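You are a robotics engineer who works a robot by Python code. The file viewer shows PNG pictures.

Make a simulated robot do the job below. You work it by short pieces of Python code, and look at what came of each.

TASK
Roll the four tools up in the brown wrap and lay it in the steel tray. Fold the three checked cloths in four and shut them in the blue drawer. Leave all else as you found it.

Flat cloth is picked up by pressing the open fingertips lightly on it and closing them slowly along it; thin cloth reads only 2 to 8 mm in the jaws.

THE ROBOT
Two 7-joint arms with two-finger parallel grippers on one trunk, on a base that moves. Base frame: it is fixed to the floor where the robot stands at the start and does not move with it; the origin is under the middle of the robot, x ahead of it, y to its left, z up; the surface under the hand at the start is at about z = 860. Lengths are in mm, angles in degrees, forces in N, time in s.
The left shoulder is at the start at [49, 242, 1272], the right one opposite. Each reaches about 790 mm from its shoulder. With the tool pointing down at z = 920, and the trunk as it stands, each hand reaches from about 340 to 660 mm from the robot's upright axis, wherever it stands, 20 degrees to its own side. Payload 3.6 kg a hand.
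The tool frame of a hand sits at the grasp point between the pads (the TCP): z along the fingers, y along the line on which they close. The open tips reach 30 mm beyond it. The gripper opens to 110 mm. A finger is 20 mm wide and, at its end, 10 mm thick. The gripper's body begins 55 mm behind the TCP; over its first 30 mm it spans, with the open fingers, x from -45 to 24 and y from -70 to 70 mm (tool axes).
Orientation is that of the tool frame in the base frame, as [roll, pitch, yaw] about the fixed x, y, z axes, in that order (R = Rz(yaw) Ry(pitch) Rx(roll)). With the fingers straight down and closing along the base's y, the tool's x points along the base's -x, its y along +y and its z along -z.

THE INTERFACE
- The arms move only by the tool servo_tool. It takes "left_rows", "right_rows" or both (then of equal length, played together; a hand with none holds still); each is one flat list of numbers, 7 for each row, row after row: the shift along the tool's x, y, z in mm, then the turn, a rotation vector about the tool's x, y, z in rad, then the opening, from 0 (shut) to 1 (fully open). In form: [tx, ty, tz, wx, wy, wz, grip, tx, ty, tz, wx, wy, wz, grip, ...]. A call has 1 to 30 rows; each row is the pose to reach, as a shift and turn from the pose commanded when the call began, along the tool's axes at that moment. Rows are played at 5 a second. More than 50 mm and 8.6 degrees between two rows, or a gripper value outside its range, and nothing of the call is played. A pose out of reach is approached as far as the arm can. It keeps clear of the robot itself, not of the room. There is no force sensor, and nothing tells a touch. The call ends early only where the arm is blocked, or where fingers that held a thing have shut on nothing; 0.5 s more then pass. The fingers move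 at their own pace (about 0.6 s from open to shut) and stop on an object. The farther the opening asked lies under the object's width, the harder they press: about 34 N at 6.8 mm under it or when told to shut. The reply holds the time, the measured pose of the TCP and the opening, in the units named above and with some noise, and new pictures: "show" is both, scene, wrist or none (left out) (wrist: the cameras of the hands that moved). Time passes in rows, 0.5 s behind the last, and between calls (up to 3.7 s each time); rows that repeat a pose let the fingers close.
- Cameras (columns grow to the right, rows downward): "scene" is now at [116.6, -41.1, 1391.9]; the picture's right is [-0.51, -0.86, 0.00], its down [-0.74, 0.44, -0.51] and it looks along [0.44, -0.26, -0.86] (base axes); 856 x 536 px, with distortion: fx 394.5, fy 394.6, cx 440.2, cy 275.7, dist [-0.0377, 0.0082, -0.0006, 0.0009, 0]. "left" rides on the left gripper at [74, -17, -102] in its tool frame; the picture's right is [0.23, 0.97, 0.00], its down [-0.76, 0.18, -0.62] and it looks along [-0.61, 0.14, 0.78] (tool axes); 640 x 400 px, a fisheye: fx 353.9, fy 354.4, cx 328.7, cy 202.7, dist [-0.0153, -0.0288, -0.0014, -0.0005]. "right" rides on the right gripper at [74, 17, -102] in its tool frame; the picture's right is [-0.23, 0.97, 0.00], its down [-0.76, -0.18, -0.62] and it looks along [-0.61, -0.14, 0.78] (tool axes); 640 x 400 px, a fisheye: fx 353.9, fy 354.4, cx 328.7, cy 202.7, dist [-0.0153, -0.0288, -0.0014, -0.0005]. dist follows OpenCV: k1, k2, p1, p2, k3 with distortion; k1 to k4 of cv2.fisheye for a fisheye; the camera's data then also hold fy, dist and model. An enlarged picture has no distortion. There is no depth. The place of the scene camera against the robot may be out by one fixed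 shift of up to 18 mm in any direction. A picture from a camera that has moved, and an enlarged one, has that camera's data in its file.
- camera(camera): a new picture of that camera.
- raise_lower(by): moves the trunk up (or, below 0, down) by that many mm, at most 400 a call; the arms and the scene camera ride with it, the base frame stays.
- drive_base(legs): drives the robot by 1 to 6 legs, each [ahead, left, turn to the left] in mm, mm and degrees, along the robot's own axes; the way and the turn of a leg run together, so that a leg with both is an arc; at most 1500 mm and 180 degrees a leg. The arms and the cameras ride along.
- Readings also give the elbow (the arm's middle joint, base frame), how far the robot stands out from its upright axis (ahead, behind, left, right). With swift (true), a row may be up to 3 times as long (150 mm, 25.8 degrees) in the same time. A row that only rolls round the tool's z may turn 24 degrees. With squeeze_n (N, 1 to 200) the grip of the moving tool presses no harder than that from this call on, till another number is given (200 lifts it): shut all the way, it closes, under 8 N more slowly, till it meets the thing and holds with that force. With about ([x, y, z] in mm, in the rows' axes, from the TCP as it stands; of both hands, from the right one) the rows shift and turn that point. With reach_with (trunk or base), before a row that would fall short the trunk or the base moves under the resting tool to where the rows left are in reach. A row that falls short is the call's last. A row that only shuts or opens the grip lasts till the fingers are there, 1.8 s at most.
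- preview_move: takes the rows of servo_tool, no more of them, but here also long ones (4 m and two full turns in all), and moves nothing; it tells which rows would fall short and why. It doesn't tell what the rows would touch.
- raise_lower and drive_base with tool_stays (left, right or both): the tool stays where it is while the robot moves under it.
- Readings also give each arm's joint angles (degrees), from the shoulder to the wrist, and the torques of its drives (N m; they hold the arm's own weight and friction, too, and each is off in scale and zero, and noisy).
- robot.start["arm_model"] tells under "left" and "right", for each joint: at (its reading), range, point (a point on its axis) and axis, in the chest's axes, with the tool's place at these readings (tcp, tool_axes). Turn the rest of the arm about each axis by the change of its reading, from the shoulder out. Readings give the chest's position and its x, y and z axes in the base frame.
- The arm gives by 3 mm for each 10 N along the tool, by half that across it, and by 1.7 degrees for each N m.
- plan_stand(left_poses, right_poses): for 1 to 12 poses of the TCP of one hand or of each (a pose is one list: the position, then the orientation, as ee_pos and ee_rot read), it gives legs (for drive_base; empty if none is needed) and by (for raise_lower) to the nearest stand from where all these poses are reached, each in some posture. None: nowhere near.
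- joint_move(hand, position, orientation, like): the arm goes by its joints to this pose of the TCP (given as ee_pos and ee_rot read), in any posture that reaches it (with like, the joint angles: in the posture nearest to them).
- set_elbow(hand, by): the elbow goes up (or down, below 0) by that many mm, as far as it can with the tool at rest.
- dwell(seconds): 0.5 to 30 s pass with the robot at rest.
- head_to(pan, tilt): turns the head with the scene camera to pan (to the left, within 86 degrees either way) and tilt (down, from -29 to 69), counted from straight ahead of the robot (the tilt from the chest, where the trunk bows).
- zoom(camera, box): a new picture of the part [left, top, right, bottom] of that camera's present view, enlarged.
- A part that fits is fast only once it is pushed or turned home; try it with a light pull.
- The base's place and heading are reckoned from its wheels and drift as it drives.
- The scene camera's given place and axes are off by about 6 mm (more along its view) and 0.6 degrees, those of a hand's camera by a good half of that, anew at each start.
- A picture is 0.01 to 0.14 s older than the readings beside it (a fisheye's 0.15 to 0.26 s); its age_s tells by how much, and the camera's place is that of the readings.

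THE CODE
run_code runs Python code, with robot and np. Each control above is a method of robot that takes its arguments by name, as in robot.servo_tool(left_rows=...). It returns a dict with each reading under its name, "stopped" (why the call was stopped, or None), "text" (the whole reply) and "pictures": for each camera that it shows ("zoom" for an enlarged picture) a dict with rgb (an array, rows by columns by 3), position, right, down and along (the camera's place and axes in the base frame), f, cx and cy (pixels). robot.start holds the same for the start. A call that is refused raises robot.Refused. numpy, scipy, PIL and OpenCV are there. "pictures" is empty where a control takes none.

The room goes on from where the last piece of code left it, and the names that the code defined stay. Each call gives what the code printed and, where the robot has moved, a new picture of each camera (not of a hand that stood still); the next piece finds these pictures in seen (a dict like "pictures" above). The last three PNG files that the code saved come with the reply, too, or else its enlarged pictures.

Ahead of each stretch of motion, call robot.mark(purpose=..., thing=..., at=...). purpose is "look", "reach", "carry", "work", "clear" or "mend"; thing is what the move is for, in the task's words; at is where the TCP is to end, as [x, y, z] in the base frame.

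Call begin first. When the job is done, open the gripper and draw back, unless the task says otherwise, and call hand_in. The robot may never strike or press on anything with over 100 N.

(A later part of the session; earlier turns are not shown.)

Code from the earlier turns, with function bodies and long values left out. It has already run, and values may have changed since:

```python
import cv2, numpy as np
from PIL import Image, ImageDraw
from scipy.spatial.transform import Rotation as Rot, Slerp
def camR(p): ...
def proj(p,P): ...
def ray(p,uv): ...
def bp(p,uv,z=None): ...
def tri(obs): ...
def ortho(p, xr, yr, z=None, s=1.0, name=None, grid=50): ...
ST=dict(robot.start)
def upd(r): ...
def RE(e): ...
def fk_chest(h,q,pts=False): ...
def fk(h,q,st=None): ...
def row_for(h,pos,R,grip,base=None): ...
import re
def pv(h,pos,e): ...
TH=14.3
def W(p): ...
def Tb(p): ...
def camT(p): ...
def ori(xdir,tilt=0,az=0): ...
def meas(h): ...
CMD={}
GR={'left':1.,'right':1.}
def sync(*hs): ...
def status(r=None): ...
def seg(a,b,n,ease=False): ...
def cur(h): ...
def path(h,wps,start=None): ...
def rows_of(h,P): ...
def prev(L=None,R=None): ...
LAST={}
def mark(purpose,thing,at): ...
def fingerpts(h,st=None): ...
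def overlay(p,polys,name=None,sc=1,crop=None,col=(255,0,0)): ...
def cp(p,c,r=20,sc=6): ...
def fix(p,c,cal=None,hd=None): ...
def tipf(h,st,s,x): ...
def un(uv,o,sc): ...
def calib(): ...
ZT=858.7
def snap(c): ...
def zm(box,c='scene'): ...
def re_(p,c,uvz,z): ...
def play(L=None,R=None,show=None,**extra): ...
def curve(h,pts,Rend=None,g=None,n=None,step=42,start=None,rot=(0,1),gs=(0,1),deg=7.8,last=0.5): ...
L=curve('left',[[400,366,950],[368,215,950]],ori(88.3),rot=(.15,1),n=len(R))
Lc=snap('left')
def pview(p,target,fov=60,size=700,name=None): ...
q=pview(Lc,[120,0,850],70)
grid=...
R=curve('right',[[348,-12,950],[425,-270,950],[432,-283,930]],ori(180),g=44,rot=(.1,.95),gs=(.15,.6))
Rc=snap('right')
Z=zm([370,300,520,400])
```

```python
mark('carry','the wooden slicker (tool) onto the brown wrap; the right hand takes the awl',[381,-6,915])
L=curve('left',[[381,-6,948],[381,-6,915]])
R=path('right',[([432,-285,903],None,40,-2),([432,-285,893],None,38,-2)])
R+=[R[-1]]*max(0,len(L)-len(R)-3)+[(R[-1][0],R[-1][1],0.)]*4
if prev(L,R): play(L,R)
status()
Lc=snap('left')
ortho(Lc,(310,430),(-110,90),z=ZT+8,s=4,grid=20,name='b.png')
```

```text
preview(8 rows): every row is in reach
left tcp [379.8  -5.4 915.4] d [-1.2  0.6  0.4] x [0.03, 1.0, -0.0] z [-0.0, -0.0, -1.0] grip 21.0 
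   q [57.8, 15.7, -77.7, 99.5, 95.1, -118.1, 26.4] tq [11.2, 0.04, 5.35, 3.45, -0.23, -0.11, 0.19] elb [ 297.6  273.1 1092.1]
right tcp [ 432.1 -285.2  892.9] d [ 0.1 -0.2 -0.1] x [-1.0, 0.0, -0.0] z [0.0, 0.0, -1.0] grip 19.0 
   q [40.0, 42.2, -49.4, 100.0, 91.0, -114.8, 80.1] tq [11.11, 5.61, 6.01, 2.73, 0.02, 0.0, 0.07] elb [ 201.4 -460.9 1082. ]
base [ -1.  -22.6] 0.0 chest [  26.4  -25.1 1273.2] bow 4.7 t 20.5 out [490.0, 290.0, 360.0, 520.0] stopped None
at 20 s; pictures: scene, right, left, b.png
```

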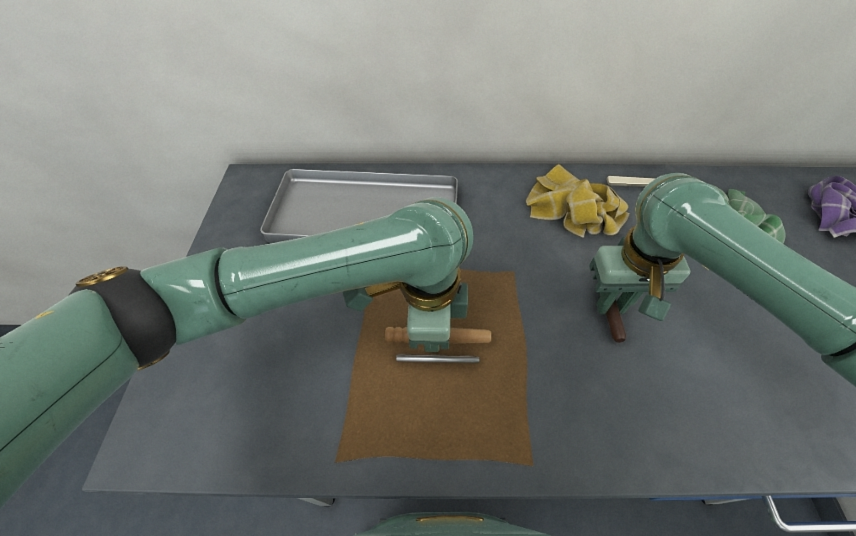

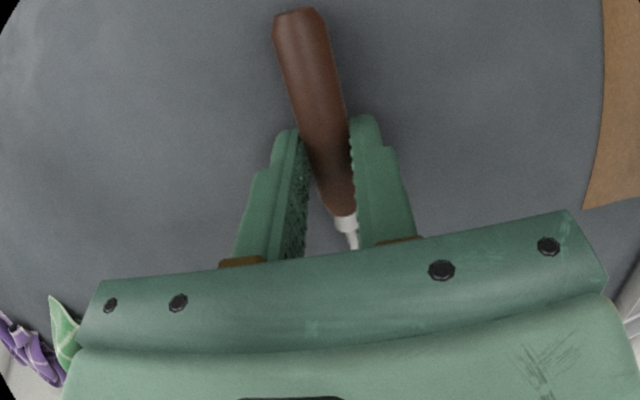

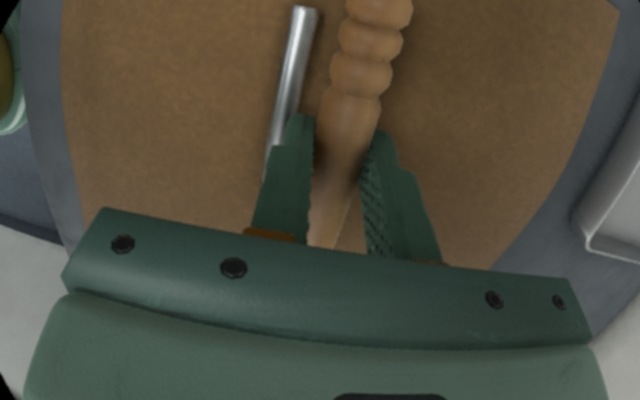

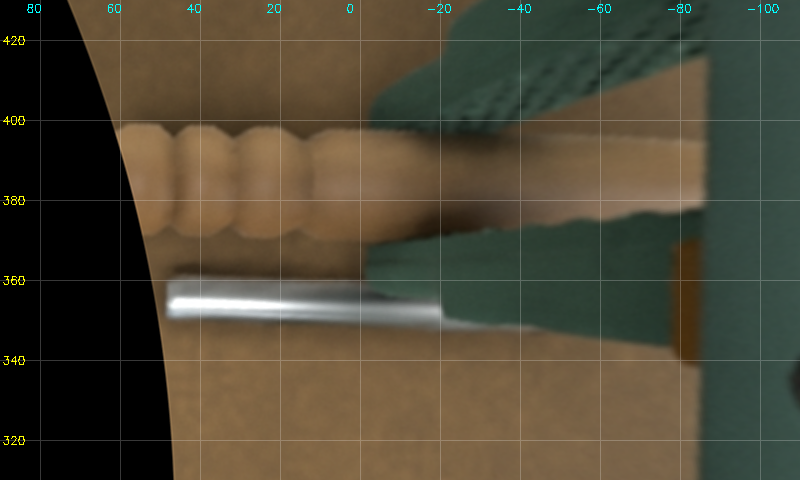

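```python
mark('carry','the wooden slicker (tool) onto the brown wrap',[385,-4,895])
L=path('left',[([385,-4,895.5],None,None,10)])
play(L=L)
play(L=path('left',[(None,None,26,-1)]))
mark('clear','the wooden slicker (tool), rolled up against the punch on the way out',[340,250,985])
L=path('left',[([385,-4,905],None,None,-1),([369.5,-4,905.5],None,None,-3),([369.5,-4,912],None,None,-1)])
n0=len(L)
L+=curve('left',[[369.5,-4,975],[340,250,985]],ori(88.3),g=40,start=L[-1],gs=(.3,1))
R=curve('right',[[430,-285,945],[330,-215,945]],ori(268.3),rot=(.2,1),n=len(L))
if prev(L,R): play(L,R)
mark('carry','the awl (tool) onto the brown wrap',[322,-38,915])
R=curve('right',[[322,-38,945],[322,-38,917]])
if prev(R=R): play(R=R)
status()
Rc=snap('right')
ortho(Rc,(290,410),(-110,90),z=ZT+8,s=4,grid=20,name='b.png')
```

```text
preview(13 rows): every row is in reach
preview(6 rows): every row is in reach
left tcp [339.8 250.5 985.6] d [-0.2  0.5  0.6] x [0.03, 1.0, 0.0] z [0.0, 0.0, -1.0] grip 39.8 
   q [52.8, 64.9, -62.7, 129.5, 106.4, -111.9, 5.2] tq [6.9, 6.37, 5.62, 1.89, -0.39, -0.12, 0.19] elb [ 173.8  487.2 1176.8]
right tcp [321.9 -37.5 917.2] d [-0.1  0.5  0.2] x [-0.03, -1.0, -0.0] z [0.0, 0.0, -1.0] grip 19.0 
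   q [44.7, 12.8, -70.1, 109.4, 96.0, -137.4, 43.7] tq [10.4, -2.34, 5.32, 3.75, -0.04, -0.01, 0.0] elb [ 251.1 -310.5 1040.1]
base [ -1.  -22.6] 0.0 chest [  26.3  -24.9 1272.7] bow 4.7 t 27.1 out [400.0, 290.0, 580.0, 350.0] stopped None
at 27 s; pictures: scene, right, left, b.png
```

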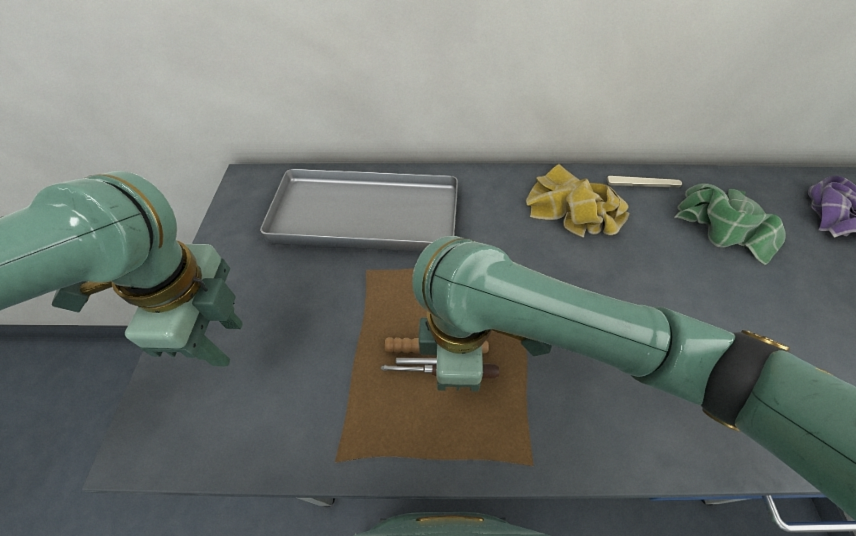

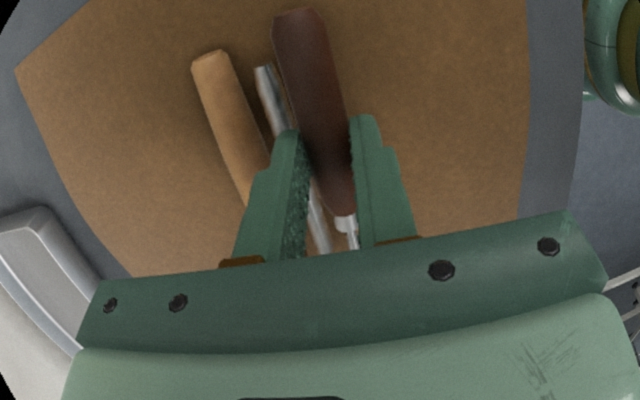

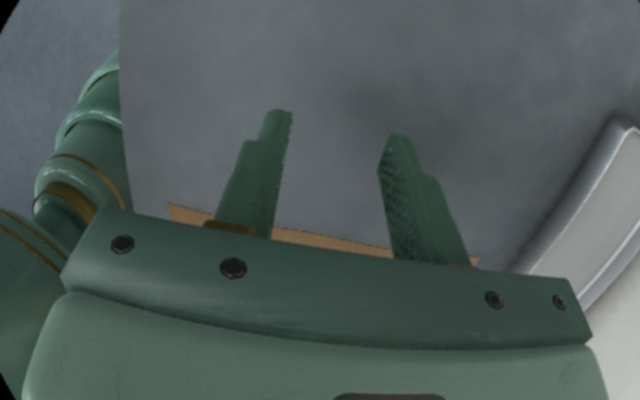

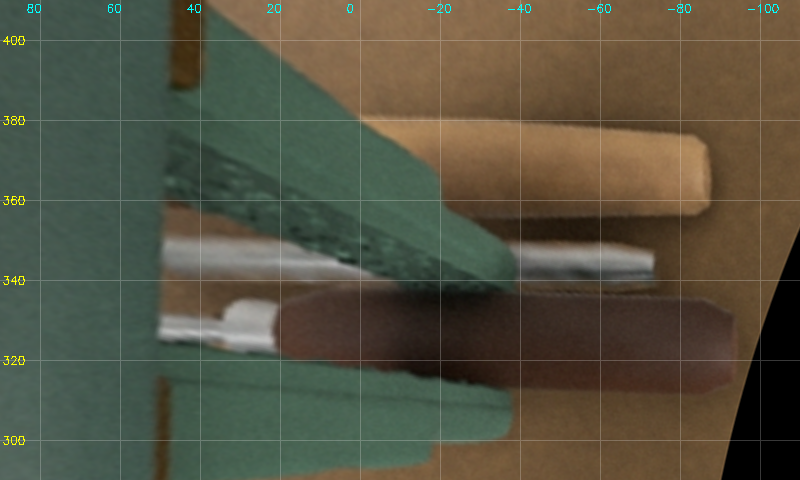

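```python
mark('carry','the awl (tool) onto the brown wrap',[314,-35,895])
play(R=path('right',[([314,-35,908],None,None,-1),([314,-35,895.3],None,None,-2)]))
play(R=path('right',[(None,None,24,-1)]))
mark('clear','the awl (tool), rolled up against the punch on the way out',[470,-220,1000])
R=path('right',[([314,-35,905],None,None,-1),([335,-35,905.3],None,None,-4),([335,-35,912],None,None,-1)])
R+=curve('right',[[335,-35,965],[470,-220,1000]],ori(268.3,6,0),g=42,start=R[-1],gs=(.3,1),rot=(.3,1))
if prev(R=R): play(R=R)
status()
Z=zm([370,300,520,400]);ortho(Z,(290,410),(-120,100),z=ZT+10,s=4,grid=20,name='b.png')
```

```text
preview(14 rows): every row is in reach
left tcp [339.9 250.6 985.4] d [-0.1  0.6  0.4] x [0.03, 1.0, 0.0] z [0.0, 0.0, -1.0] grip 39.8 
   q [52.6, 64.8, -62.8, 129.4, 106.1, -111.8, 5.1] tq [7.41, 6.4, 5.67, 1.91, -0.32, -0.14, 0.21] elb [ 172.7  487.6 1178.2]
right tcp [ 470.4 -219.1 1000.7] d [0.4 0.9 0.7] x [-0.03, -1.0, -0.01] z [0.1, 0.0, -0.99] grip 43.0 
   q [53.0, 33.3, -48.8, 103.8, 104.2, -135.0, 12.3] tq [14.22, 2.22, 6.23, 2.01, -0.01, -0.17, 0.07] elb [ 259.9 -421.2 1105. ]
base [ -1.  -22.6] 0.0 chest [  26.2  -25.  1273.8] bow 4.7 t 32.8 out [530.0, 290.0, 580.0, 470.0] stopped None
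at 33 s; pictures: scene, right, b.png
```

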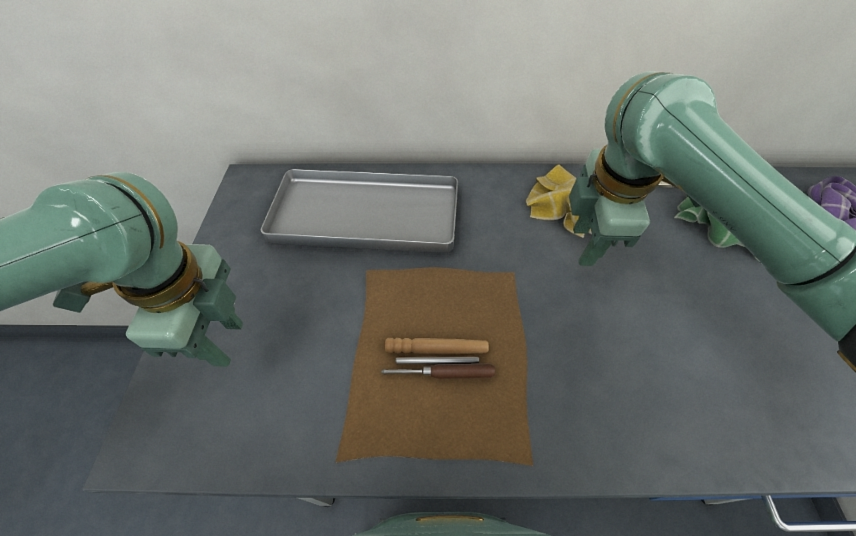

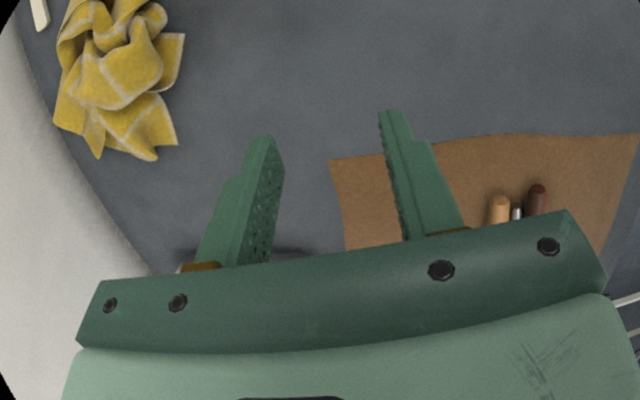

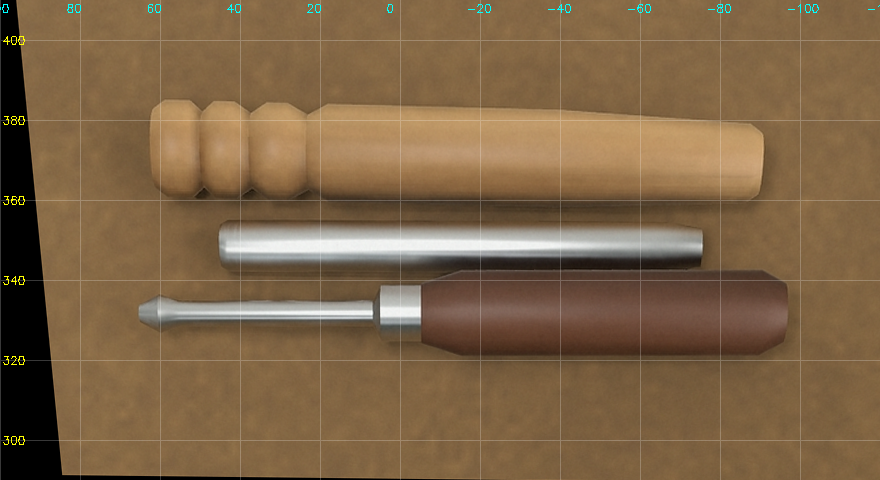

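```python
def base(): 
    b=ST['robot x, y, heading'];p=Tb([b[0],b[1],0]);return np.array([p[0],p[1],b[2]-TH])
def drive_to(u,v,hd,**kw):
    b=base();d=hd-b[2];x=Rot.from_euler('z',-(b[2]+d/2),degrees=True).apply([u-b[0],v-b[1],0])
    if abs(d)>.1: x=x*np.radians(d/2)/np.sin(np.radians(d/2))
    r=upd(robot.drive_base(legs=[[float(x[0]),float(x[1]),float(d)]],**kw));sync()
    t=[l for l in r['text'].split('\n') if not re.match(r'(clock|left_|right_|trunk travel|robot x|stands out|chest|head pan|left joints allow|right joints allow)',l)]
    if t: print('NOTE',t)
    if r['stopped']: print('STOPPED',r['stopped']);status();raise RuntimeError('stopped')
    return r
mark('reach','the bone folder (tool)',[722,-430,945])
drive_to(38,-85,25,tool_stays='right');status()
R=curve('right',[[690,-425,1000],[716,-430,950]],ori(267,8,0))
prev(R=R+path('right',[([728,-432,890],ori(267,6,0),None,15)],start=R[-1]))
Z=snap('scene');ortho(Z,(550,850),(-600,-200),z=ZT,s=2.5,grid=20,name='b.png')
```

```text
left tcp [232.  306.4 985.2] d [0. 0. 0.] x [-0.39, 0.92, 0.0] z [-0.0, 0.0, -1.0] grip 39.8 
   q [52.7, 64.9, -62.7, 129.5, 106.2, -111.8, 5.1] tq [7.94, 5.83, 5.8, 2.03, -0.26, -0.22, 0.21] elb [ -17.9  452.5 1178.1]
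right tcp [ 468.6 -220.7 1000.5] d [0. 0. 0.] x [-0.04, -1.0, -0.0] z [0.1, -0.0, -0.99] grip 43.0 
   q [34.5, 65.2, -40.5, 134.1, 104.7, -121.4, 34.4] tq [8.25, 7.12, 6.35, 1.18, 0.04, -0.17, 0.1] elb [ 377.2 -499.8 1155.1]
base [ 34.9 -90. ] 24.4 chest [  62.   -74.6 1273.4] bow 4.7 t 37.1 out [400.0, 320.0, 580.0, 590.0] stopped None
preview(14 rows): every row is in reach
at 37 s; pictures: scene, left, b.png
```

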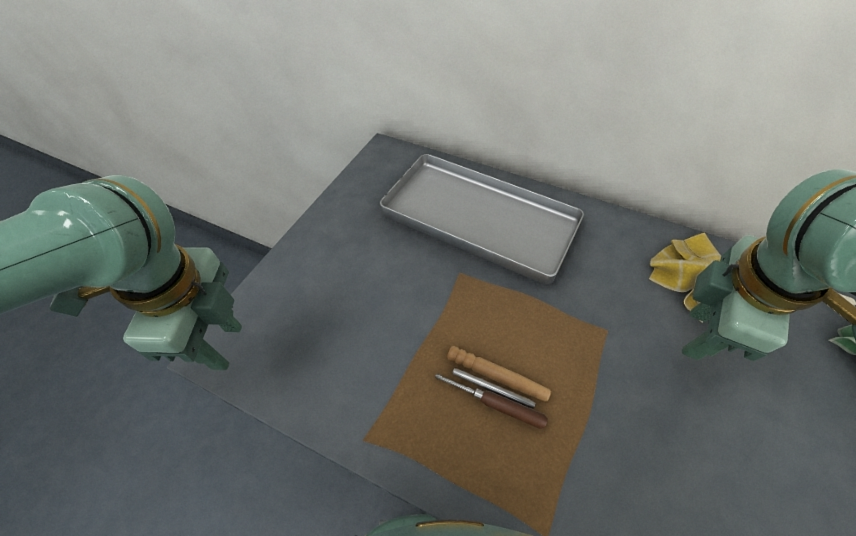

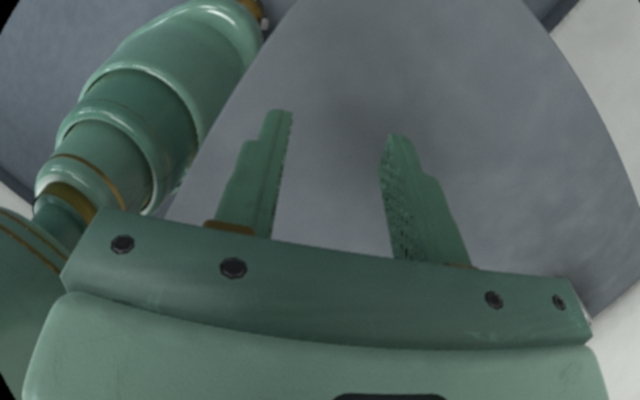

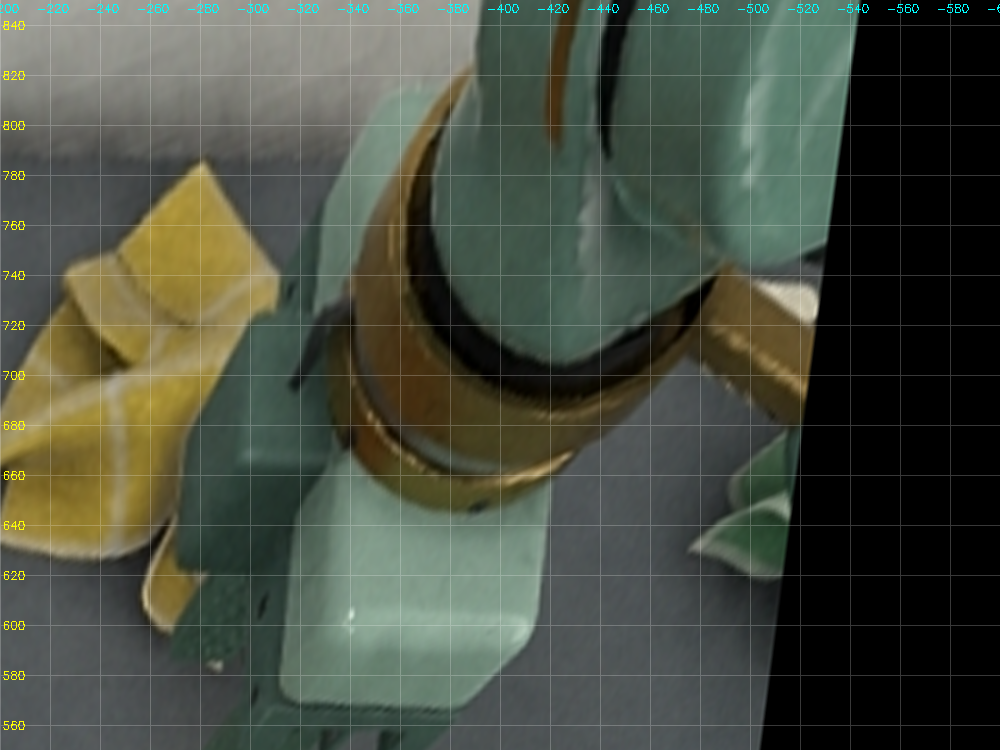

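```python
R=curve('right',[[680,-425,1000],[714,-434,935]],ori(267,8,0),g=36)
play(R=R);status()
Rc=snap('right')
ortho(Rc,(670,820),(-540,-330),z=ZT+7,s=4,grid=20,name='b.png')
```

```text
left tcp [231.9 306.4 985.5] d [-0.1  0.   0.3] x [-0.39, 0.92, 0.0] z [0.0, 0.0, -1.0] grip 39.8 
   q [52.6, 64.8, -62.8, 129.4, 106.0, -111.7, 5.0] tq [7.53, 5.68, 5.39, 1.38, -0.29, -0.16, 0.18] elb [ -18.8  452.7 1178.1]
right tcp [ 714.  -434.9  934.9] d [-0.  -0.9 -0.1] x [-0.05, -1.0, -0.01] z [0.13, 0.0, -0.99] grip 37.0 
   q [40.7, 56.7, -24.8, 59.1, 87.9, -98.1, -46.0] tq [11.39, 12.32, 5.55, 2.46, -0.07, 0.07, 0.06] elb [ 400.4 -465.4 1142. ]
base [ 34.9 -90. ] 24.4 chest [  61.7  -75.  1274.5] bow 4.6 t 39.5 out [530.0, 320.0, 580.0, 680.0] stopped None
at 39 s; pictures: scene, right, b.png
```

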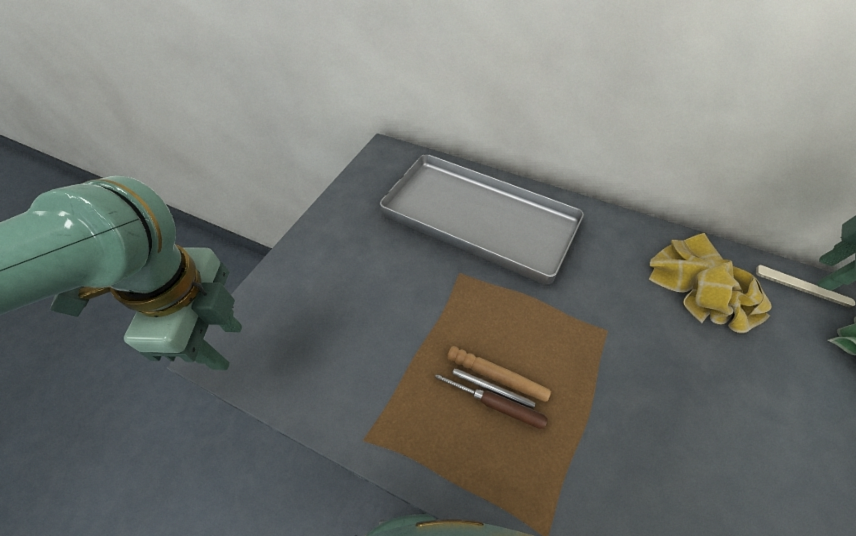

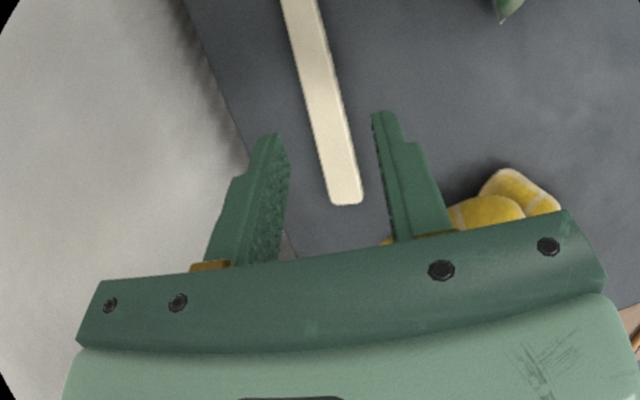

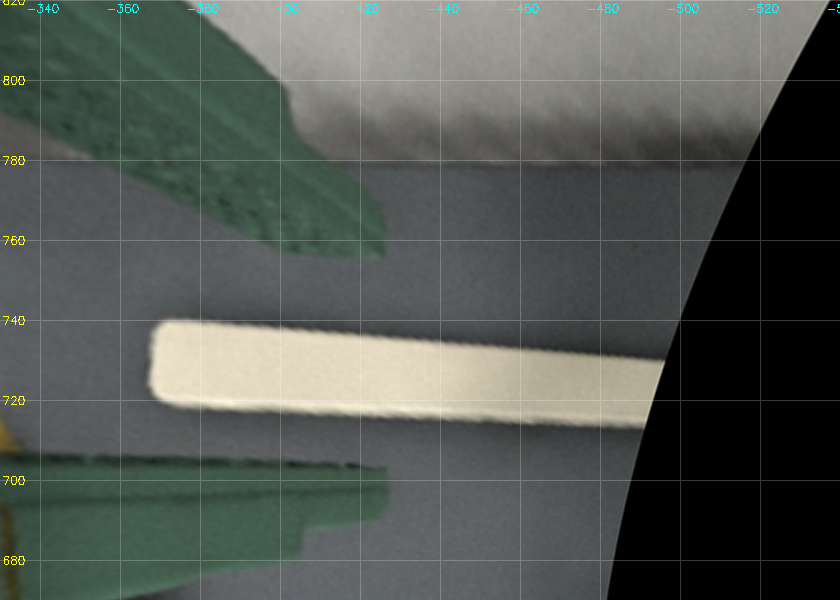

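```python
mark('reach','the bone folder (tool)',[721,-438,890])
R=path('right',[([720,-438,902],ori(266.5,6.5,0),31,-2),([721,-438,889.5],None,31,-3)])
play(R=R);status()
Rc=snap('right')
ortho(Rc,(670,820),(-540,-330),z=ZT+7,s=4,grid=20,name='b.png')
```

```text
left tcp [231.7 306.4 985.4] d [-0.2 -0.   0.2] x [-0.39, 0.92, 0.0] z [-0.0, 0.0, -1.0] grip 39.8 
   q [52.6, 64.8, -62.8, 129.3, 106.0, -111.7, 5.0] tq [7.55, 6.23, 5.65, 1.63, -0.33, -0.14, 0.17] elb [ -18.8  452.7 1178.1]
right tcp [ 720.7 -439.1  890.2] d [-0.3 -1.1  0.7] x [-0.06, -1.0, -0.01] z [0.12, 0.0, -0.99] grip 31.0 
   q [43.9, 50.9, -26.1, 46.2, 82.1, -91.4, -54.8] tq [11.86, 11.22, 4.59, 2.3, 0.03, -0.03, 0.02] elb [ 413.7 -437.8 1130. ]
base [ 34.9 -90. ] 24.4 chest [  61.7  -75.  1274.5] bow 4.6 t 41.6 out [530.0, 320.0, 580.0, 680.0] stopped None
at 42 s; pictures: scene, right, b.png
```

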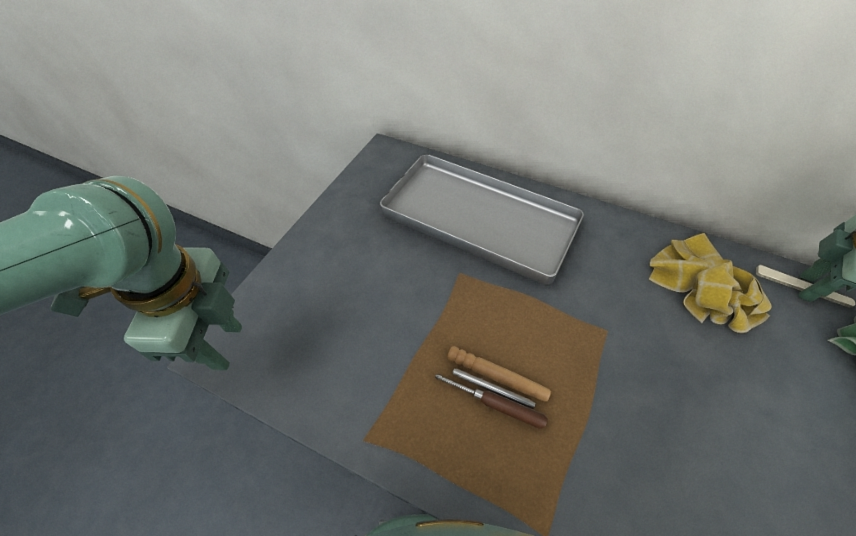

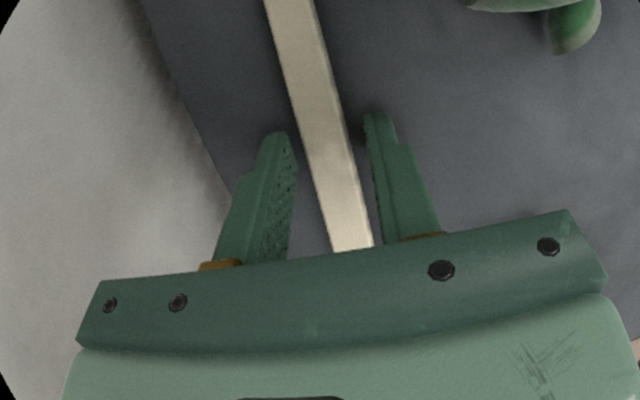

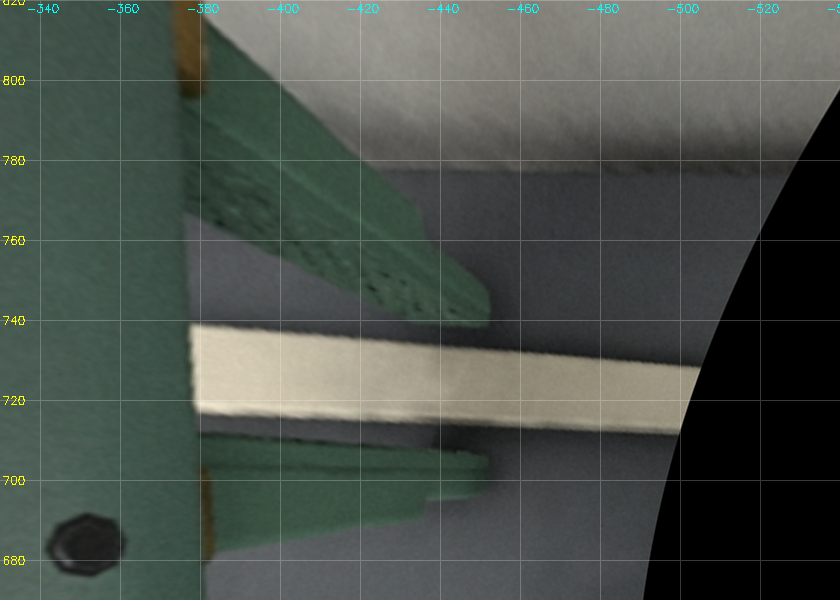

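```python
play(R=path('right',[(None,None,0,-1)]));print(ST['right_grip_width'])
if ST['right_grip_width']>12:
    mark('carry','the bone folder (tool) onto the brown wrap',[560,-300,985])
    R=curve('right',[[712,-438,950],[640,-400,985],[520,-290,985]],None)
    if prev(R=R): play(R=R)
status()
```

```text
18.5
preview(8 rows): every row is in reach
left tcp [231.8 306.4 985.4] d [-0.2  0.   0.2] x [-0.39, 0.92, 0.0] z [-0.0, 0.0, -1.0] grip 39.8 
   q [52.6, 64.8, -62.8, 129.3, 106.0, -111.7, 5.0] tq [7.42, 6.6, 5.63, 1.75, -0.33, -0.04, 0.1] elb [ -17.7  452.5 1178. ]
right tcp [ 519.9 -290.9  985.2] d [-0.1 -0.9  0.2] x [-0.06, -1.0, -0.01] z [0.11, 0.0, -0.99] grip 18.2 
   q [20.6, 75.3, -28.2, 124.0, 98.2, -103.4, 10.5] tq [7.85, 10.45, 6.82, 0.56, -0.03, -0.14, -0.02] elb [ 347.9 -537.6 1191.1]
base [ 34.9 -90. ] 24.3 chest [  61.6  -74.7 1274.4] bow 4.6 t 44.5 out [410.0, 320.0, 580.0, 610.0] stopped None
at 45 s; pictures: scene, right
```

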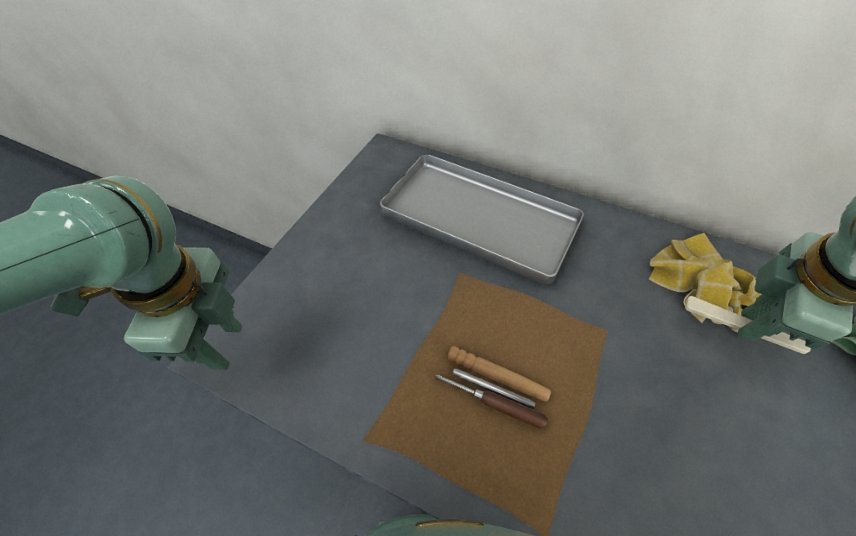

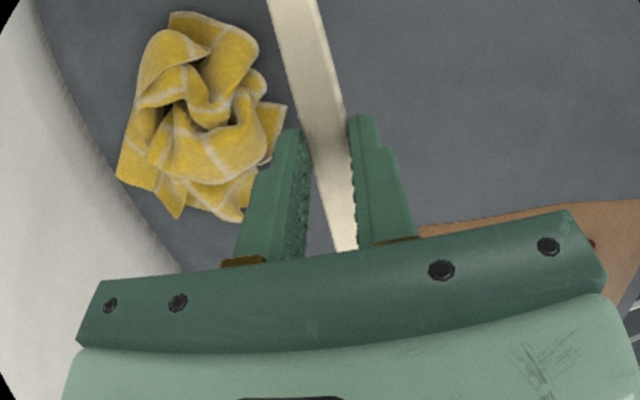

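```python
def hyp(P,b):
    "poses as they would lie against the robot if the base stood at b"
    c=base();D=Rot.from_euler('z',c[2]-b[2],degrees=True)
    return [(D.apply(np.array(p,float)-[b[0],b[1],0])+[c[0],c[1],0],D*R,g) for p,R,g in P]
def oriw(h,roll=0,lean=0,hd=0):
    "closing along u; camera outward; roll>0: body goes away from the robot; lean>0: body leans outward"
    s=1 if h=='left' else -1
    R=ori(90*s,lean,-90*s)
    return Rot.from_euler('z',hd,degrees=True)*Rot.from_euler('y',roll,degrees=True)*R
for ub in(-60,-110,-150):
  for half,lean in((55,0),(62,0),(70,0),(55,12),(40,20)):
    L=[([228,-10+half+80,960],oriw('left',0,lean),.3),([228,-10+half,890],oriw('left',0,lean),.3),([310,-10+half,960],oriw('left',0,lean),.3),([400,-10+half,895],oriw('left',20,lean),.3)]
    R=[([228,-10-half-80,960],oriw('right',0,lean),.3),([228,-10-half,890],oriw('right',0,lean),.3),([310,-10-half,960],oriw('right',0,lean),.3),([400,-10-half,895],oriw('right',20,lean),.3)]
    print(ub,half,lean,end=' ');prev(hyp(L,(ub,-10,0)),hyp(R,(ub,-10,0)))
```

```text
-60 55 0 preview(4 rows): every row is in reach
-60 62 0 preview(4 rows): every row is in reach
-60 70 0 preview(4 rows): every row is in reach
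-60 55 12 preview(4 rows): every row is in reach
-60 40 20 preview(4 rows): every row is in reach
-110 55 0 preview(4 rows): every row is in reach
-110 62 0 preview(4 rows): every row is in reach
-110 70 0 preview(4 rows): every row is in reach
-110 55 12 preview(4 rows): every row is in reach
-110 40 20 preview(4 rows): every row is in reach
-150 55 0 preview(4 rows): left hand would fall short: row 4 (row 4: the arm is stretched; short by 19.0 mm and 3.0 degrees; the last pose is in reach with the trunk moved by -150.0 mm)
right hand would fall short: row 4 (row 4: the arm is stretched; short by 17.0 mm and 3.0 degrees; the last pose is in reach with the trunk moved by -150.0 mm)
-150 62 0 preview(4 rows): left hand would fall short: row 4 (row 4: the arm is stretched; short by 17.0 mm and 3.0 degrees; the last pose is in reach with the trunk moved by -150.0 mm)
right hand would fall short: row 4 (row 4: the arm is stretched; short by 14.0 mm and 3.0 degrees; the last pose is in reach with the trunk moved by -150.0 mm)
-150 70 0 preview(4 rows): left hand would fall short: row 4 (row 4: the arm is stretched; short by 14.0 mm and 2.0 degrees; the last pose is in reach with the trunk moved by -150.0 mm)
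right hand would fall short: row 4 (row 4: the arm is stretched; short by 12.0 mm and 2.0 degrees; the last pose is in reach with the trunk moved by -150.0 mm)
-150 55 12 preview(4 rows): left hand would fall short: row 4 (row 4: the arm is stretched; short by 9.0 mm and 2.0 degrees; the last pose is in reach with the trunk moved by -150.0 mm)
right hand would fall short: row 4 (row 4: the arm is stretched; short by 8.0 mm and 1.0 degrees; the last pose is in reach with the trunk moved by -150.0 mm)
-150 40 20 preview(4 rows): left hand would fall short: row 4 (row 4: the arm is stretched; short by 8.0 mm and 1.0 degrees; the last pose is in reach with the trunk moved by -100.0 mm)
right hand would fall short: row 4 (row 4: the arm is stretched; short by 8.0 mm and 1.0 degrees; the last pose is in reach with the trunk moved by -100.0 mm)
at 45 s; pictures: scene
```

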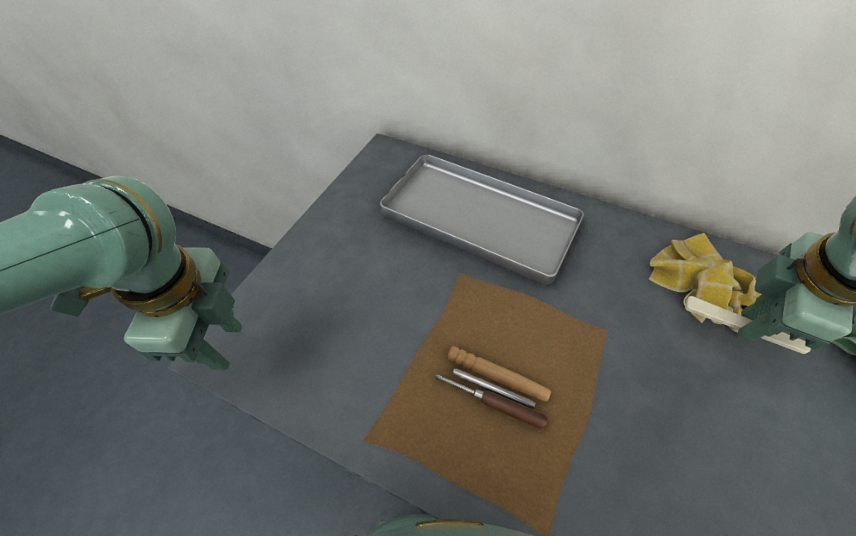

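```python
mark('carry','the bone folder (tool) onto the brown wrap',[350,-15,930])
drive_to(-55,-10,-1);status()
Z=zm([360,230,540,400]);ortho(Z,(190,540),(-160,140),z=ZT+10,s=2.5,grid=20,name='b.png')
```

```text
left tcp [287.7 270.8 985.4] d [0. 0. 0.] x [0.03, 1.0, 0.0] z [0.0, 0.0, -1.0] grip 39.8 
   q [52.6, 64.8, -62.8, 129.3, 106.0, -111.7, 5.0] tq [7.51, 6.67, 5.8, 1.86, -0.33, -0.04, 0.18] elb [ 121.2  507.9 1177.9]
right tcp [ 300.4 -392.4  985.3] d [0. 0. 0.] x [-0.47, -0.88, -0.01] z [0.1, -0.05, -0.99] grip 18.2 
   q [20.6, 75.3, -28.2, 124.0, 98.3, -103.2, 10.4] tq [7.05, 10.84, 6.75, 1.04, -0.19, -0.03, 0.08] elb [  41.6 -545.2 1190.9]
base [-55.2  -8.5] -0.7 chest [ -26.3   -4.5 1274.2] bow 4.6 t 46.5 out [410.0, 290.0, 580.0, 610.0] stopped None
at 46 s; pictures: scene, right, left, b.png
```

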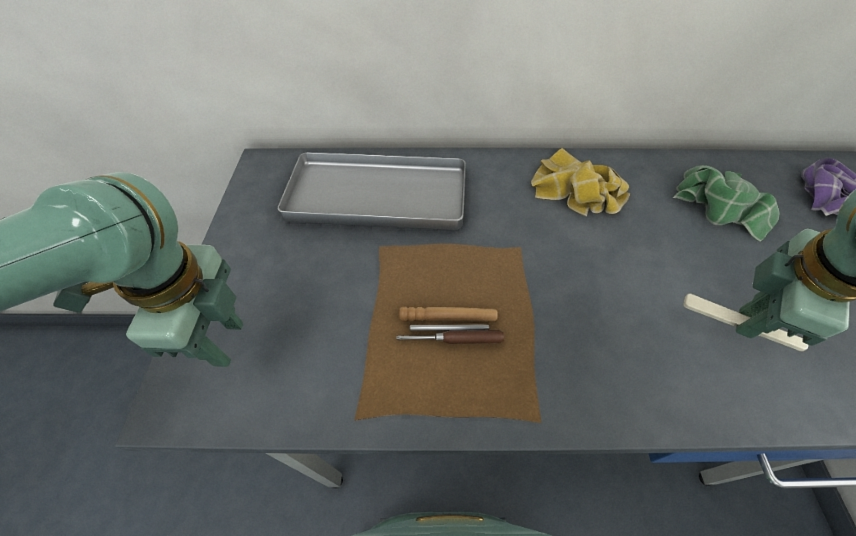

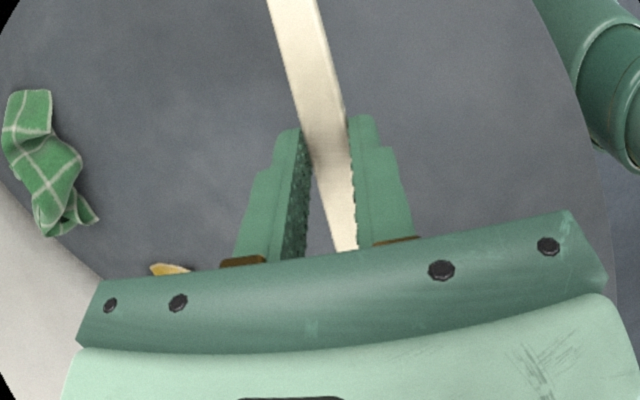

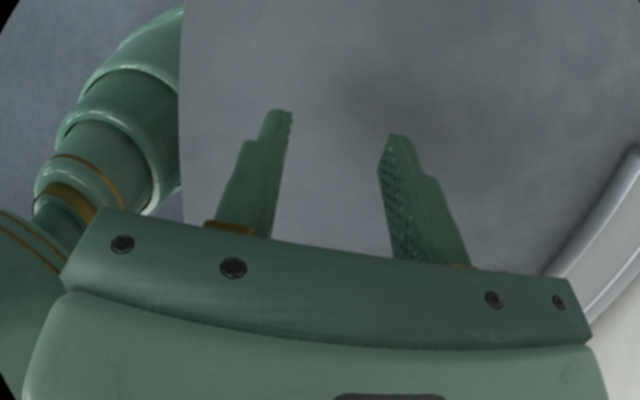

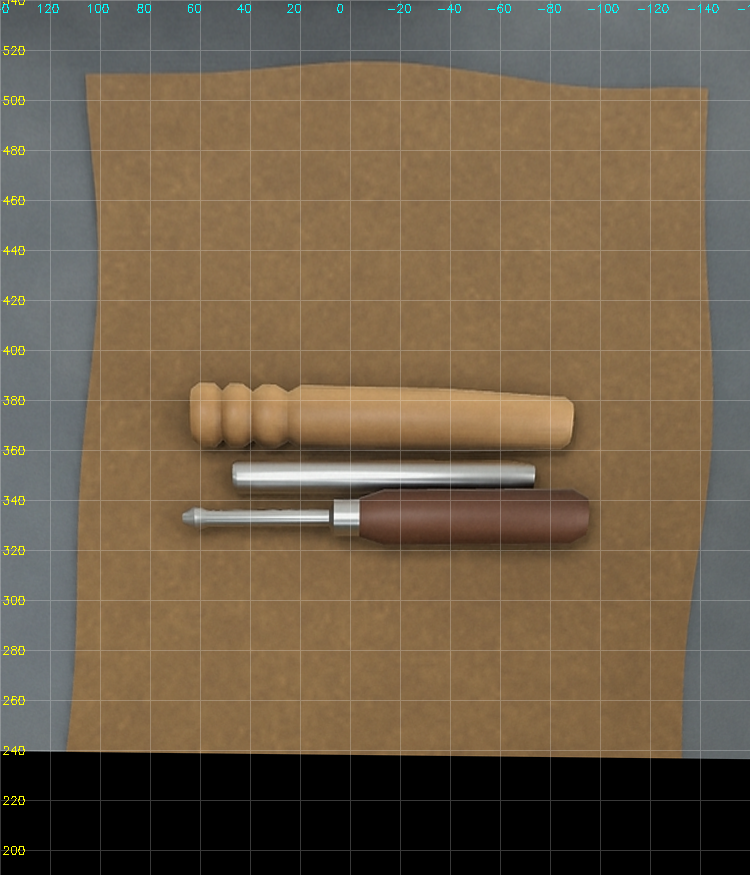

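```python
mark('carry','the bone folder (tool) onto the brown wrap',[346,-11,916])
R=curve('right',[[346,-11,960],[346,-11,917]],ori(269.5,6.5,0),rot=(0,.8))
L=curve('left',[[232,150,960]],ori(88.5),g=40,n=len(R))
if prev(L,R): play(L,R)
status()
Rc=snap('right')
ortho(Rc,(290,410),(-110,90),z=ZT+24,s=4,grid=20,name='b.png')
```

```text
preview(11 rows): every row is in reach
left tcp [232.3 149.4 960.3] d [ 0.3 -0.6  0.3] x [0.03, 1.0, 0.0] z [0.0, 0.0, -1.0] grip 39.8 
   q [55.1, 44.5, -77.0, 135.8, 101.2, -121.7, 36.3] tq [7.42, 2.95, 4.76, 3.16, -0.33, -0.07, 0.19] elb [ 187.1  434.4 1123.9]
right tcp [346.  -10.6 917.1] d [0.  0.4 0.1] x [-0.01, -1.0, -0.0] z [0.12, 0.0, -0.99] grip 18.2 
   q [46.3, 9.1, -64.9, 97.7, 83.2, -129.8, 26.1] tq [11.99, -2.41, 5.58, 3.88, -0.1, -0.04, 0.03] elb [ 209.5 -271.1 1048.2]
base [-55.1  -8.8] -0.7 chest [ -25.6   -5.  1274.7] bow 4.6 t 49.1 out [450.0, 290.0, 510.0, 330.0] stopped None
at 49 s; pictures: scene, right, left, b.png
```

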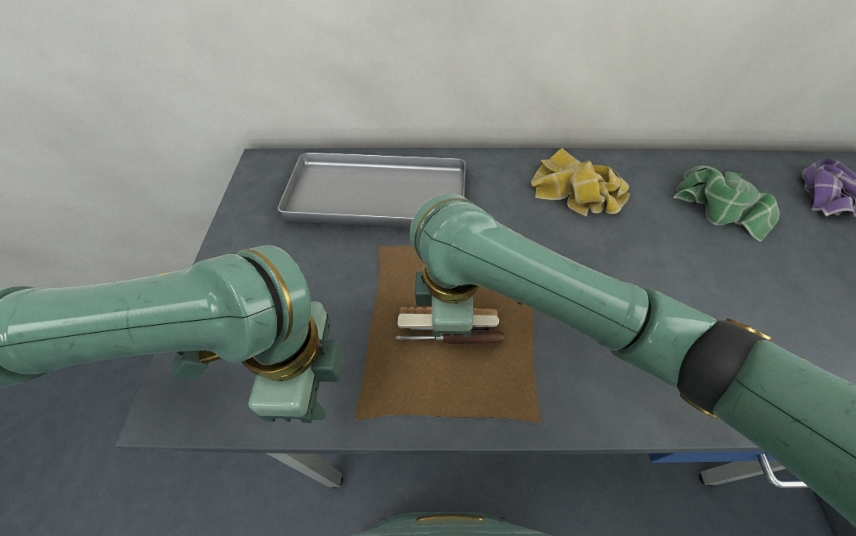

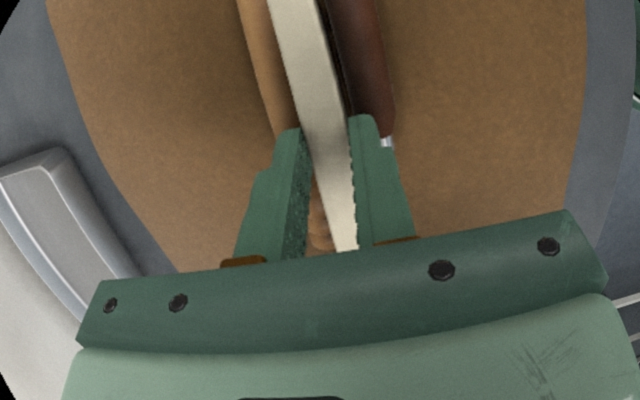

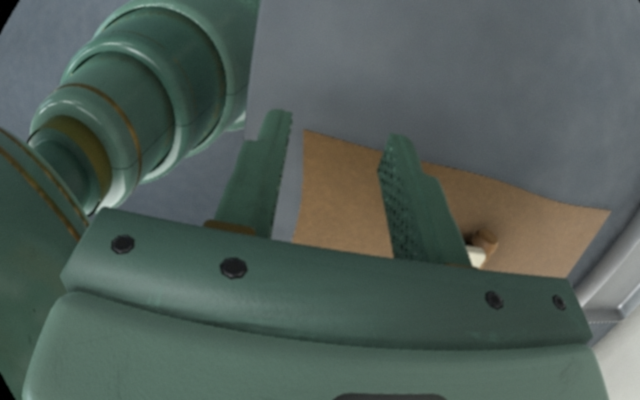

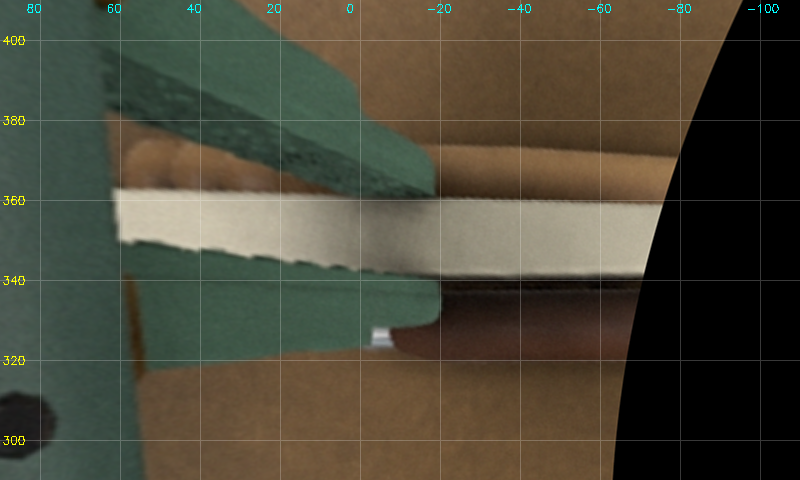

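```python
play(R=path('right',[([345,-11,913],None,None,-1)]))
play(R=path('right',[(None,None,26,-1)]))
mark('reach','the near edge of the brown wrap',[236,-76,912])
R=curve('right',[[345,-11,950],[236,-76,945],[235,-76,912]],ori(268.5),g=36,gs=(.2,.8))
L=curve('left',[[240,58,945],[240,58,912]],ori(88.5),g=36,n=len(R))
if prev(L,R): play(L,R)
status()
Rc=snap('right');Lc=snap('left')
a=ortho(Lc,(180,400),(-20,130),z=ZT+2,s=3,grid=20,name='a.png');b=ortho(Rc,(180,400),(-150,0),z=ZT+2,s=3,grid=20,name='b.png')
Z=zm([370,270,540,380]);ortho(Z,(290,410),(-120,100),z=ZT+15,s=4,grid=20,name='c.png')
```

```text
preview(5 rows): every row is in reach
left tcp [240.7  57.7 912.1] d [ 0.7 -0.3  0.1] x [0.02, 1.0, 0.0] z [-0.0, 0.0, -1.0] grip 36.8 
   q [52.1, 25.8, -82.0, 120.6, 93.5, -122.2, 40.4] tq [8.43, 1.14, 5.15, 3.85, -0.38, -0.05, 0.13] elb [ 214.8  344.5 1078. ]
right tcp [236.7 -76.4 911.8] d [ 1.7 -0.4 -0.2] x [-0.02, -1.0, 0.0] z [-0.0, -0.0, -1.0] grip 36.2 
   q [39.4, 24.0, -69.4, 121.9, 95.4, -137.7, 44.1] tq [9.03, -0.05, 5.04, 3.49, -0.02, 0.06, 0.06] elb [ 169.9 -349.8 1036. ]
base [-55.   -8.7] -0.7 chest [ -25.4   -5.  1274.6] bow 4.6 t 51.9 out [350.0, 290.0, 410.0, 410.0] stopped None
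at 52 s; pictures: scene, right, left, a.png, b.png, c.png
```

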